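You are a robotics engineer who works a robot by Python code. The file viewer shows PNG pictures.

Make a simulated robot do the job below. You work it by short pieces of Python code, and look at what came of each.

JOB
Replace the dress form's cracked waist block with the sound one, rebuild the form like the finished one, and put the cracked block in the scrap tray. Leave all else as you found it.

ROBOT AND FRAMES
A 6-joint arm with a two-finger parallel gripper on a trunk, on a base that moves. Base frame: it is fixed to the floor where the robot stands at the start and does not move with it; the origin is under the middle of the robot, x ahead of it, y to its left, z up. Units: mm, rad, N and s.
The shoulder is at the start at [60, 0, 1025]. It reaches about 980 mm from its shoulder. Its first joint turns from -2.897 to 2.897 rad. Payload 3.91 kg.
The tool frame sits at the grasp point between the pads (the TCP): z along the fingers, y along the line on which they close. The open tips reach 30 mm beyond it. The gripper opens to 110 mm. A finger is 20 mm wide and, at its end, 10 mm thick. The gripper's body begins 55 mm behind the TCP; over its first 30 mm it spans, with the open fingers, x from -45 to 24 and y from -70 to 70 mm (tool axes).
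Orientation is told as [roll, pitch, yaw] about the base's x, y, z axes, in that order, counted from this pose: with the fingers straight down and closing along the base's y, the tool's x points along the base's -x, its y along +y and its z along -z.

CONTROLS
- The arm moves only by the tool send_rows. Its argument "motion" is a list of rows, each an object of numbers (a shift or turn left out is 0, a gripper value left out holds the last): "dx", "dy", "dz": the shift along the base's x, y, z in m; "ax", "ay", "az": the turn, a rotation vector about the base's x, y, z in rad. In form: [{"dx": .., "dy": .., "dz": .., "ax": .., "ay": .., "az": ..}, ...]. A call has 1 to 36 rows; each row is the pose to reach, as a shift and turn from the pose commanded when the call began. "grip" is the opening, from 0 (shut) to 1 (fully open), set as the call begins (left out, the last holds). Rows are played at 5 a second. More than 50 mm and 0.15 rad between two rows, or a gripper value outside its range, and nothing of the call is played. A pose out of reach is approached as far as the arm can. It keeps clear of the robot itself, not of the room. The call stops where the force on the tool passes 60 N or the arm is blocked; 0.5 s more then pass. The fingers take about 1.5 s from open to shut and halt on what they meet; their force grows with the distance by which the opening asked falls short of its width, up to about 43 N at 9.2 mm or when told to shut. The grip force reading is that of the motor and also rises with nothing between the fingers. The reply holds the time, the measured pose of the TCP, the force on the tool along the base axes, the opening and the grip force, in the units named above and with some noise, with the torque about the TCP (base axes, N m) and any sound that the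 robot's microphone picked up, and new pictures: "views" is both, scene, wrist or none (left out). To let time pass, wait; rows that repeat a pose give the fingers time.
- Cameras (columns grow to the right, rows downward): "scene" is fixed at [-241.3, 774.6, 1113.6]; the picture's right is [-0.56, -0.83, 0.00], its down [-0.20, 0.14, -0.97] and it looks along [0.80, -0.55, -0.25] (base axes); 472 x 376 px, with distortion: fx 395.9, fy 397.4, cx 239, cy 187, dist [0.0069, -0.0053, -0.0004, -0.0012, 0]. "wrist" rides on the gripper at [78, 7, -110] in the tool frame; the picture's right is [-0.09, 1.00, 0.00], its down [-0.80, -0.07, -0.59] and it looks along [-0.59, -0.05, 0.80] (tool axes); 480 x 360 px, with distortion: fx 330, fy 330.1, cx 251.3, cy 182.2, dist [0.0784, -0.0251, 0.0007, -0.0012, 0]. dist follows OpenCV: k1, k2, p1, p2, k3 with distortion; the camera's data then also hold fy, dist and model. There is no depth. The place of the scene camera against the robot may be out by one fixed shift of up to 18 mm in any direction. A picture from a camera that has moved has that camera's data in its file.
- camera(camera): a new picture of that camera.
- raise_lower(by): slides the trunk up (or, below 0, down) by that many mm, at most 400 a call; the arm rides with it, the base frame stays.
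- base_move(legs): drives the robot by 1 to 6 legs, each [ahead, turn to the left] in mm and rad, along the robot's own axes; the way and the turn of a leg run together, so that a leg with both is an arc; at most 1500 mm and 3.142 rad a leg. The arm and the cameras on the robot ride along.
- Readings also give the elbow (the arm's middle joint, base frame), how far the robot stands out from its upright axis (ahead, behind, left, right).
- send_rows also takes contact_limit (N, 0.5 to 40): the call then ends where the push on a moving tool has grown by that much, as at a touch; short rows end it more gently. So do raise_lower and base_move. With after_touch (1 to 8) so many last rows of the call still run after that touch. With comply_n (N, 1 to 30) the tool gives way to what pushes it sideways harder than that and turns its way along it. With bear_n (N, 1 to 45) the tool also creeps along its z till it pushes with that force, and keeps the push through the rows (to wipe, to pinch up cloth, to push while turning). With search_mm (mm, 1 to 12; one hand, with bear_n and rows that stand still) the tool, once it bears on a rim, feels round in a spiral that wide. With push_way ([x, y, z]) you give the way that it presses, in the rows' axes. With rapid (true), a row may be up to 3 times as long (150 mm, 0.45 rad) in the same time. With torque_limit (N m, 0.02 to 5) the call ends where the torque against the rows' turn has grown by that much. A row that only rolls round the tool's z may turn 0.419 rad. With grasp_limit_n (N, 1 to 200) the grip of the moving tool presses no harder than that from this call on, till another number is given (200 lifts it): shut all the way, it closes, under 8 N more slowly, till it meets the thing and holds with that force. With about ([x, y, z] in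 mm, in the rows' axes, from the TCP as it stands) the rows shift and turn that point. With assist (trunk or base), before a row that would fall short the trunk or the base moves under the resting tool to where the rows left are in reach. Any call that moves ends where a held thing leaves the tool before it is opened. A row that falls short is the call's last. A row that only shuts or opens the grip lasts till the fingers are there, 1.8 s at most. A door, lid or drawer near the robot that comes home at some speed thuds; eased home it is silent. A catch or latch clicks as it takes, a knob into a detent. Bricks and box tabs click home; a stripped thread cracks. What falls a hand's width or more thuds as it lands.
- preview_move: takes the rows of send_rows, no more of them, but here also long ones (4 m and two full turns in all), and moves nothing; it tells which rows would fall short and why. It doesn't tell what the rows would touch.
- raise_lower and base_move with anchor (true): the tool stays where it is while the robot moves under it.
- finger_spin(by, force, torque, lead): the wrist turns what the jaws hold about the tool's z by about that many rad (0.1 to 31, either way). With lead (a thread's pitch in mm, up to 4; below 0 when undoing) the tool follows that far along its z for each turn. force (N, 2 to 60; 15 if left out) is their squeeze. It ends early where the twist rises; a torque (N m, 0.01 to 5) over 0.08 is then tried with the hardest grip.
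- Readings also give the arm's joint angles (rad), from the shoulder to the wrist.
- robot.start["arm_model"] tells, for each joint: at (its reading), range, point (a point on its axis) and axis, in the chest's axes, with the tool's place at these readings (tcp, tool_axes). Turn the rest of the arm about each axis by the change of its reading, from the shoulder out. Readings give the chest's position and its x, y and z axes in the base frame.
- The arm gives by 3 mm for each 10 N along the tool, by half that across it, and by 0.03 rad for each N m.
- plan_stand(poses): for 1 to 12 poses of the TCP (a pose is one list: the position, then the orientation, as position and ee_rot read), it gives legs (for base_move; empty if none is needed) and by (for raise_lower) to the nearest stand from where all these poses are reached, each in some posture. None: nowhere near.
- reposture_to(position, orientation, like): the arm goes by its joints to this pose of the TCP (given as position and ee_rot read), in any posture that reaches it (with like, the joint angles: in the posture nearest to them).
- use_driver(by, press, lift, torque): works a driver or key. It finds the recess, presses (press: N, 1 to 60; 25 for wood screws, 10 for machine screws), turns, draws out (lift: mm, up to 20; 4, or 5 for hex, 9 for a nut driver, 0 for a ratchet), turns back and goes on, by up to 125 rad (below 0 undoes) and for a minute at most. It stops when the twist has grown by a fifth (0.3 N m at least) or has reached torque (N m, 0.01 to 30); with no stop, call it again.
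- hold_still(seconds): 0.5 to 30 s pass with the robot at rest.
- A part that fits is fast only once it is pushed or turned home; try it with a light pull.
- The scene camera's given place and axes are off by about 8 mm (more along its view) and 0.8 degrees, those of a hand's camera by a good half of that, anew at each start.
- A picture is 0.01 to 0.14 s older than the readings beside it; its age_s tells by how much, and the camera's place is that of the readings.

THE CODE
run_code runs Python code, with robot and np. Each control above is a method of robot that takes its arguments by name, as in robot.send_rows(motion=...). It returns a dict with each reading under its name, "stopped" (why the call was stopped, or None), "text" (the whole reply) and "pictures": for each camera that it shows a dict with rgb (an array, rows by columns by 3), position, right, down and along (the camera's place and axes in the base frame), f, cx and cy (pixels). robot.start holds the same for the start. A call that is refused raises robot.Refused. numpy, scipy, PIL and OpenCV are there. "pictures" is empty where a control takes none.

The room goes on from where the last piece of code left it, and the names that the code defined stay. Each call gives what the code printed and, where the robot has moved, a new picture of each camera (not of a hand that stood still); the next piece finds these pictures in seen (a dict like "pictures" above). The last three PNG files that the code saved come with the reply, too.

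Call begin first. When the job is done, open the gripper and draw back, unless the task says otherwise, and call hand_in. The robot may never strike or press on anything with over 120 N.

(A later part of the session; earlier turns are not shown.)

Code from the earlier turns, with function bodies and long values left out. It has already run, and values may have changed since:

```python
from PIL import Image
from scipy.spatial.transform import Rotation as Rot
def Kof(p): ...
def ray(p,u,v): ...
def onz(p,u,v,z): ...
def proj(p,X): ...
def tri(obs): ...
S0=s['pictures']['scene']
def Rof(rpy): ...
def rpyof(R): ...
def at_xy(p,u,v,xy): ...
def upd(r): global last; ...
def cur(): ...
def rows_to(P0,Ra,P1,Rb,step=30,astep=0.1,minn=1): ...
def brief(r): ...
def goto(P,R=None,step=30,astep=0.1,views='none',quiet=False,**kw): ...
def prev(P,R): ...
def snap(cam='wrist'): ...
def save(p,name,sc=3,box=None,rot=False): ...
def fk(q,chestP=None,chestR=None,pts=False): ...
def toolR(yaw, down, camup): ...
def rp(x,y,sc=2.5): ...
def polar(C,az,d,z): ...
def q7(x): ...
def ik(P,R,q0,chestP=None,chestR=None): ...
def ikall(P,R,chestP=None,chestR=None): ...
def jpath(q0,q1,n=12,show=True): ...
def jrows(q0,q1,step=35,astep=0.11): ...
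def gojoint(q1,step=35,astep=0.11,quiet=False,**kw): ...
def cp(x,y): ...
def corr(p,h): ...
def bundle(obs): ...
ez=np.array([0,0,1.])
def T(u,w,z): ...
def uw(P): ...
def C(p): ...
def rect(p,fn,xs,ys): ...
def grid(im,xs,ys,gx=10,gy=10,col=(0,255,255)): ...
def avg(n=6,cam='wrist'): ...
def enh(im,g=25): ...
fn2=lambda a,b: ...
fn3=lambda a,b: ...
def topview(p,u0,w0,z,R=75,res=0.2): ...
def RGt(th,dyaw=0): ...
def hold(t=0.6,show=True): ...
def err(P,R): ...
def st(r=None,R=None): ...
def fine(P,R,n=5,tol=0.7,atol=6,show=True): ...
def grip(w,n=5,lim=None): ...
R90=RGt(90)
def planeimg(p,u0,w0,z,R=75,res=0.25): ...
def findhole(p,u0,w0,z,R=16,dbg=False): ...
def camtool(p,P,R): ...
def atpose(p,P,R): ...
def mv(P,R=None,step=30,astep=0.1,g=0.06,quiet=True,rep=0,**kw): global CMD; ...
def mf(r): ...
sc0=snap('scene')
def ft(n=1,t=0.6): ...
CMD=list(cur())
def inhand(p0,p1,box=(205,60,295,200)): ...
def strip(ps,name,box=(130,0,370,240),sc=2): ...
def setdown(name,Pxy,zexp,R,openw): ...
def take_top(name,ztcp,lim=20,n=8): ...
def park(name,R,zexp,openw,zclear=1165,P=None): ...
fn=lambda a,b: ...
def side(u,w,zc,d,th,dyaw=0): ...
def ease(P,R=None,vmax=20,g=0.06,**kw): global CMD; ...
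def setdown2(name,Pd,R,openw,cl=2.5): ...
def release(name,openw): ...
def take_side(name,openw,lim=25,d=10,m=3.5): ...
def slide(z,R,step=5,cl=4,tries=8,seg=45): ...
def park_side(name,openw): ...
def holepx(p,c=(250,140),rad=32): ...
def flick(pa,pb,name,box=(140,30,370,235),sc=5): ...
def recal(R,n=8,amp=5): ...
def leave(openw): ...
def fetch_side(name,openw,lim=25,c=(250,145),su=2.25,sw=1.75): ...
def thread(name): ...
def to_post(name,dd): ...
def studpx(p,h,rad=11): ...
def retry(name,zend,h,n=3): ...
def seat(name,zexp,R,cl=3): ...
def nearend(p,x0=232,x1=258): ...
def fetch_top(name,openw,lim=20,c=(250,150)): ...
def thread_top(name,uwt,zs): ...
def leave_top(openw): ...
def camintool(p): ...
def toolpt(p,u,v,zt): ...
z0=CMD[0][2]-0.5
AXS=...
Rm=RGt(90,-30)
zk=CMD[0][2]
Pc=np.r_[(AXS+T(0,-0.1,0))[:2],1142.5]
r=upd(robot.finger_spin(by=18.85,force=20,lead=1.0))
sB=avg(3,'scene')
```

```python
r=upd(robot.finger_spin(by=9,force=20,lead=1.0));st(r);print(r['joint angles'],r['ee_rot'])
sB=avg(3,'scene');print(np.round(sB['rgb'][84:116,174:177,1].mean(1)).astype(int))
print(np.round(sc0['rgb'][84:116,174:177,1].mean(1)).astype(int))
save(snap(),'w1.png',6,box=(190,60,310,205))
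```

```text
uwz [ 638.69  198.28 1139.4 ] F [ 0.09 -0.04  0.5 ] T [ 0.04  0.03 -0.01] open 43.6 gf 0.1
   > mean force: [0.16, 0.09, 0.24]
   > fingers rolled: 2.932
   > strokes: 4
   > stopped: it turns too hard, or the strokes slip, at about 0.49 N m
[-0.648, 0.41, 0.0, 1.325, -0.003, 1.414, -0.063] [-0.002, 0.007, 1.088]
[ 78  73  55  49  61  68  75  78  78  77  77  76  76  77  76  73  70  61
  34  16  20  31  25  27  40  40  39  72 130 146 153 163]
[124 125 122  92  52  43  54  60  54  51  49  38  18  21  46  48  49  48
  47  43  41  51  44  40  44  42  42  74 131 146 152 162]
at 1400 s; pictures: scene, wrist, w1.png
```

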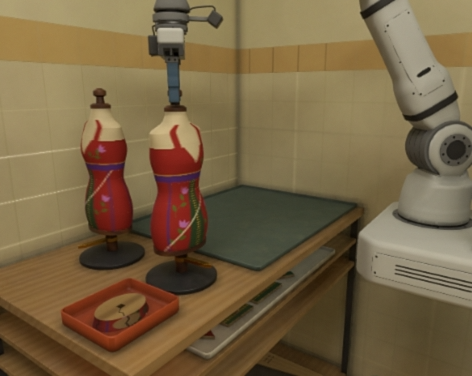

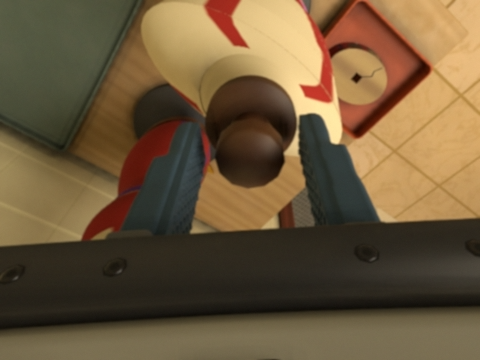

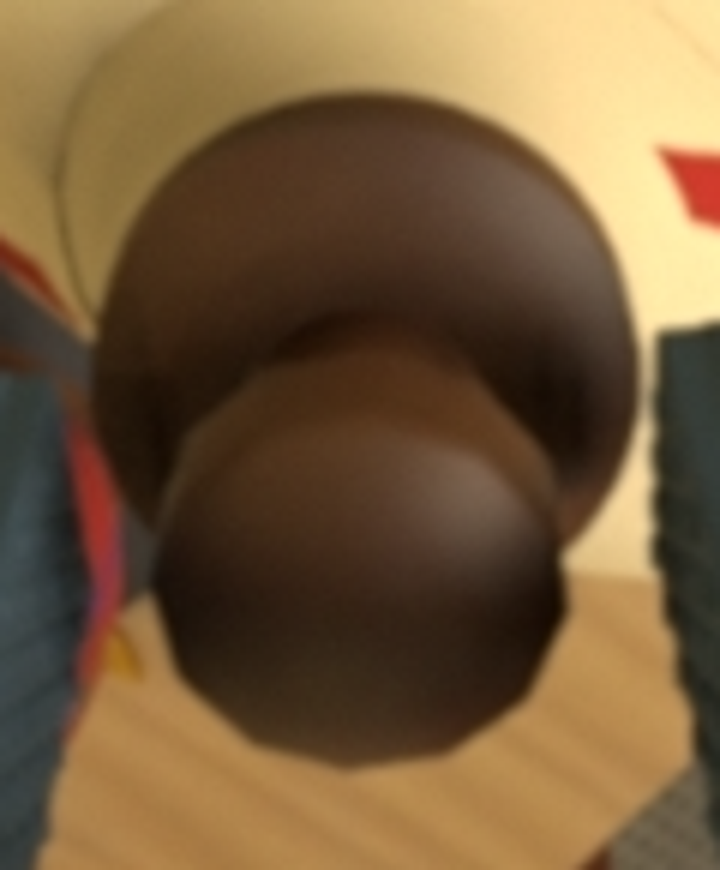

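```python
CMD=list(cur())
Rk=CMD[1].copy()
grip(0,8,35)
r=mv(CMD[0],Rot.from_rotvec([0,0,-0.1]).as_matrix()@Rk,astep=0.008,torque_limit=0.18,quiet=False)
print('turned',np.degrees(Rot.from_matrix(cur()[1]@Rk.T).as_rotvec()[2]),ft())
z_=CMD[0][2]
r=mv(CMD[0]+3*ez,CMD[1],step=0.4,contact_limit=4,quiet=False)
grip(60,5)
mv(np.r_[CMD[0][:2],1195],CMD[1],step=10,contact_limit=4,quiet=False)
sF=avg(4,'scene')
print(np.round(sF['rgb'][84:116,174:177,1].mean(1)).astype(int));print(np.round(S0['rgb'][84:116,174:177,1].mean(1)).astype(int))
Image.fromarray(np.hstack([S0['rgb'][75:355,55:225],sF['rgb'][75:355,55:225].astype(np.uint8)])).resize((340*4,280*4),Image.BICUBIC).save('s1.png')
```

```text
uwz [ 638.96  198.39 1139.9 ] F [-0.75 -0.23  1.4 ] T [ 0.01 -0.01  0.02] open 28.3 gf 33.4
   > mean force: [-0.29, -0.02, 0.34]
uwz [ 638.96  198.39 1139.9 ] F [-0.37  0.15  0.1 ] T [-0.01  0.05 -0.07] open 28.3 gf 34.1 rerr [-0. -1. 97.]
   > stopped in row 3: the torque grew by the amount asked; the commanded pose is now the measured one
turned -0.1715148899320808 (array([-0.28, -0.3 ,  0.7 ]), array([-0.01, -0.01, -0.08]))
uwz [ 638.96  198.39 1139.9 ] F [-1.17  0.06 -0.3 ] T [-0.05  0.01 -0.05] open 28.3 gf 33.8 rerr [0. 0. 0.]
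   > stopped in row 6: the force on the tool changed by as much as was asked; the commanded pose now lies on the row's line, as far along as the tool got
uwz [ 639.09  198.44 1139.6 ] F [ 0.95 -0.07  0.1 ] T [-0.   -0.01  0.02] open 59.9 gf 0.1
   > mean force: [-0.09, 0.0, 0.04]
uwz [ 638.43  198.94 1194.3 ] F [-0.97 -0.24  0.  ] T [ 0.01 -0.    0.01] open 59.9 gf 0.1 rerr [-0. -1.  2.]
[115 116 114  88  51  41  52  59  53  51  50  40  21  24  49  52  53  53
  51  48  46  55  47  42  44  42  42  76 135 150 155 163]
[133 133 131 103  63  54  63  65  56  54  51  39  20  24  49  53  53  53
  50  46  42  48  46  43  43  42  42  75 133 148 153 162]
at 1411 s; pictures: scene, wrist, s1.png
```

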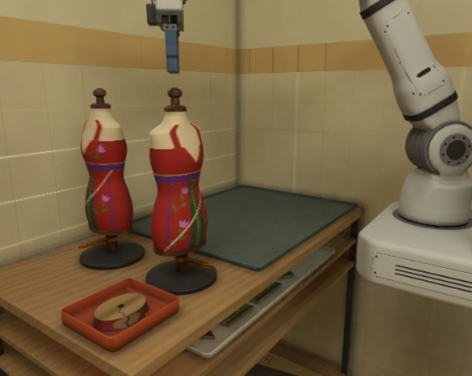

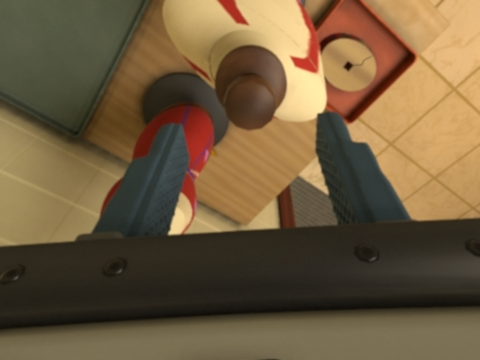

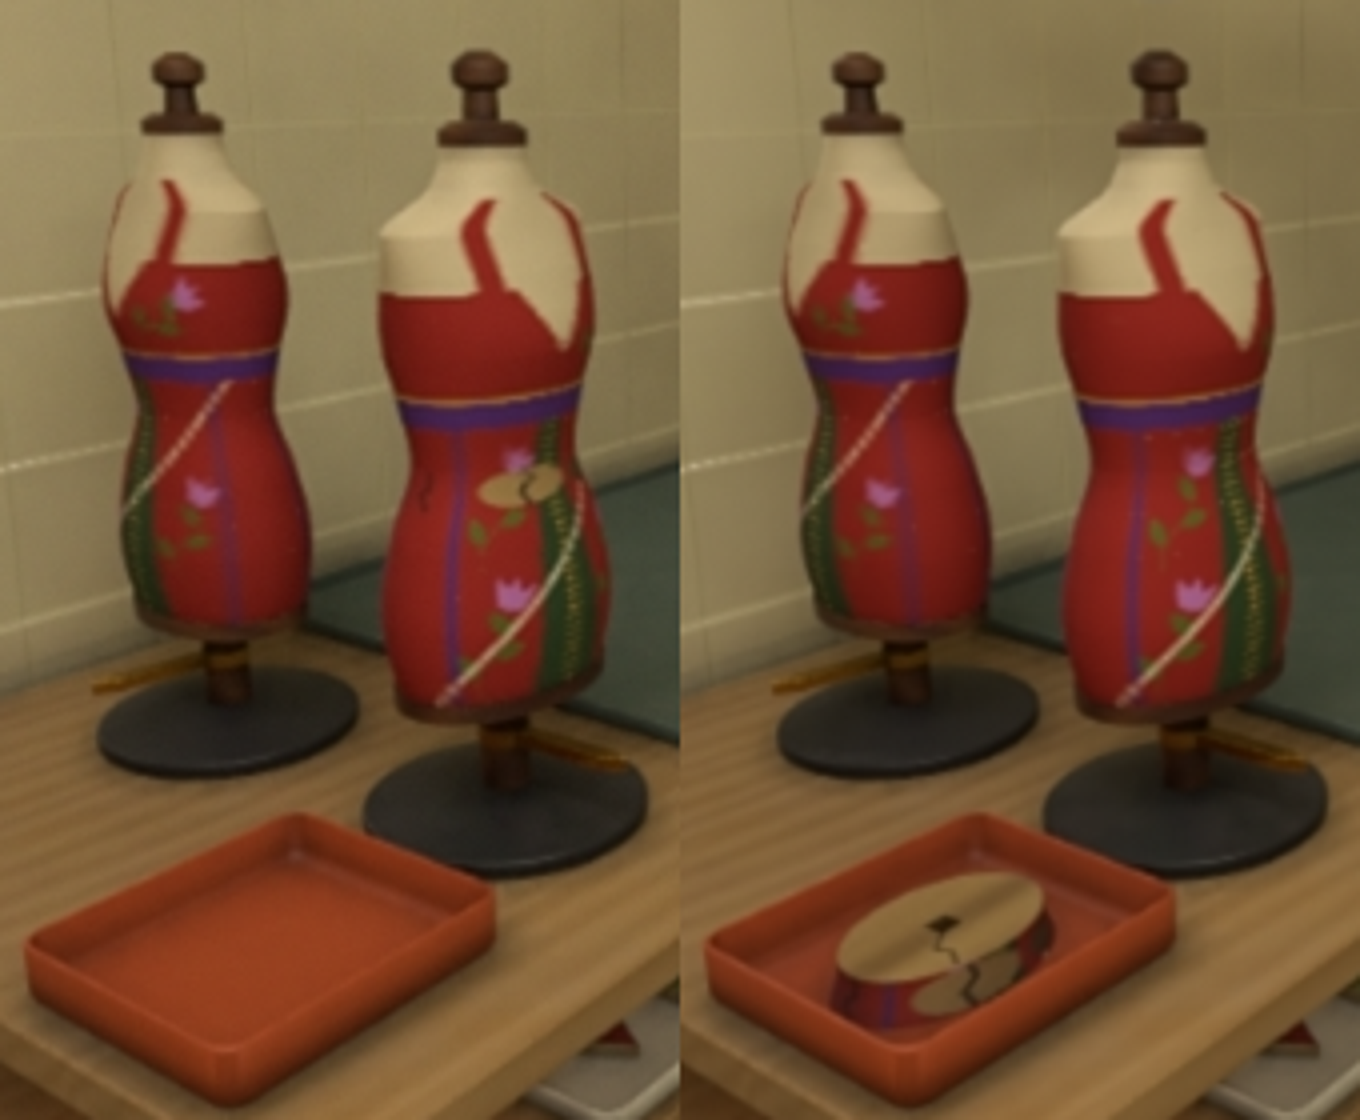

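```python
mv(T(637,100,1215),RGt(90,65),astep=0.14)
mv(T(637,0,1190),R90,astep=0.14)
grip(110,3)
mv(T(637,0,1080),RGt(25))
mv(T(637,20,1020),RGt(-15),rep=1)
pa=snap()
mv(T(637,50,920),RGt(-15),rep=1)
pb=snap()
strip([pa,pb],'w1.png',box=(150,0,370,235),sc=3.4)
mv(T(637,-20,1080),RGt(25))
mv(T(520,-150,1180),RGt(90,40),quiet=False)
```

```text
uwz [ 636.35    0.14 1188.2 ] F [-0.1  0.8 -0.9] T [-0.01 -0.02  0.01] open 110.0 gf 0.0
   > mean force: [0.01, 0.19, 0.02]
uwz [ 519.3  -149.59 1178.7 ] F [-0.15  0.93  0.  ] T [-0.01  0.03  0.01] open 110.0 gf 0.0 rerr [ 0.  1. -2.]
at 1428 s; pictures: scene, wrist, w1.png
```

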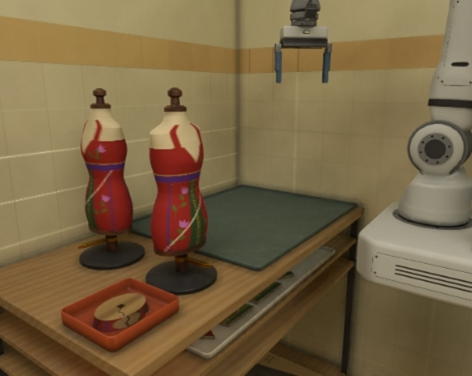

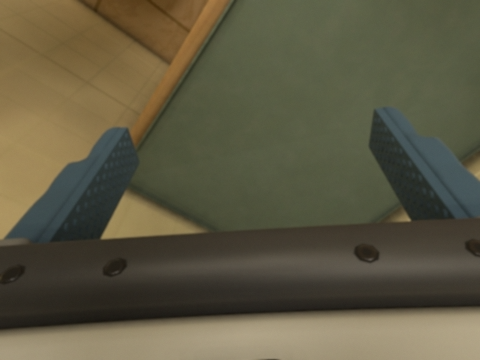

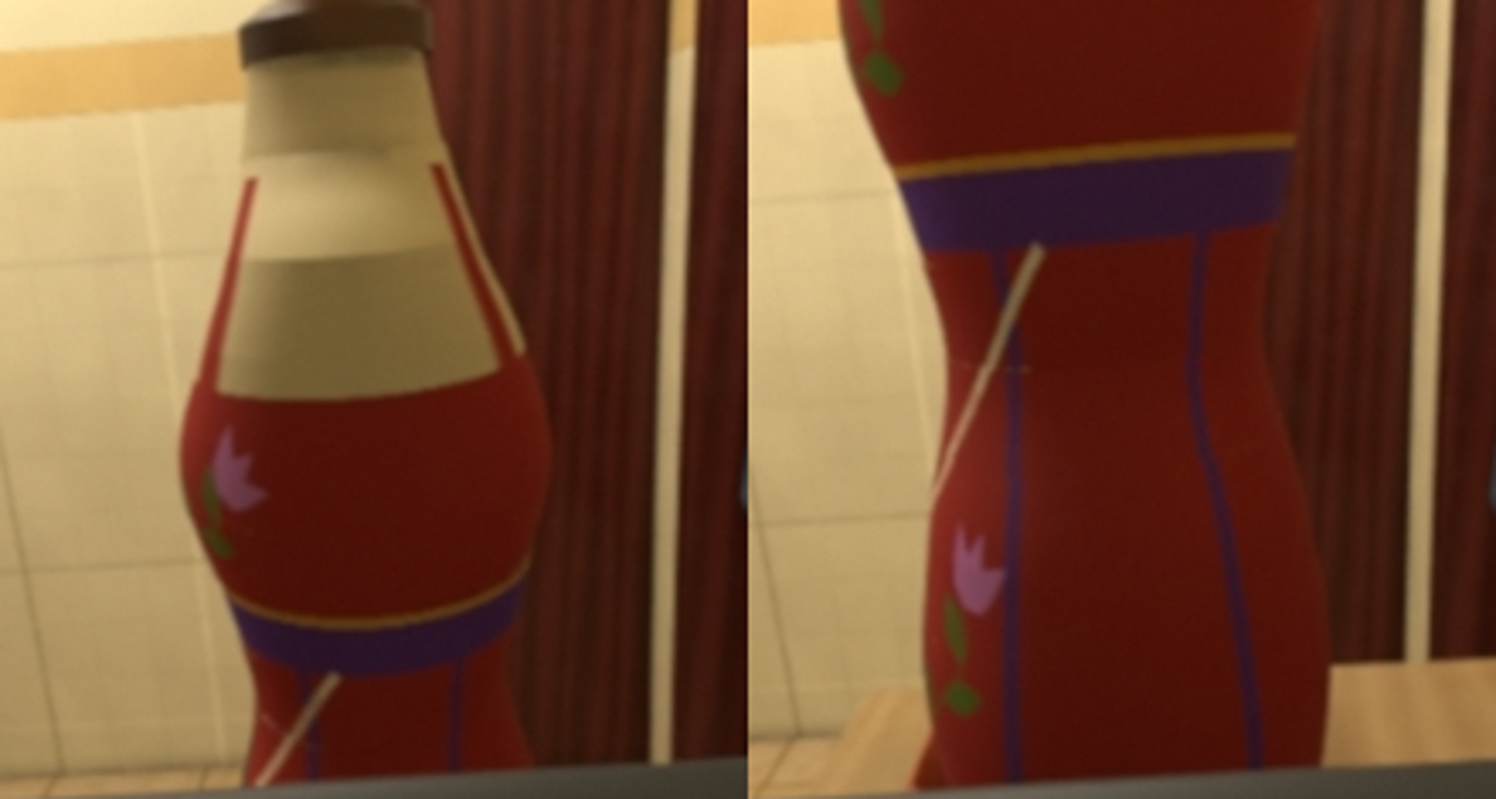

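Request:
hand_in()

```text
Handed in.
```

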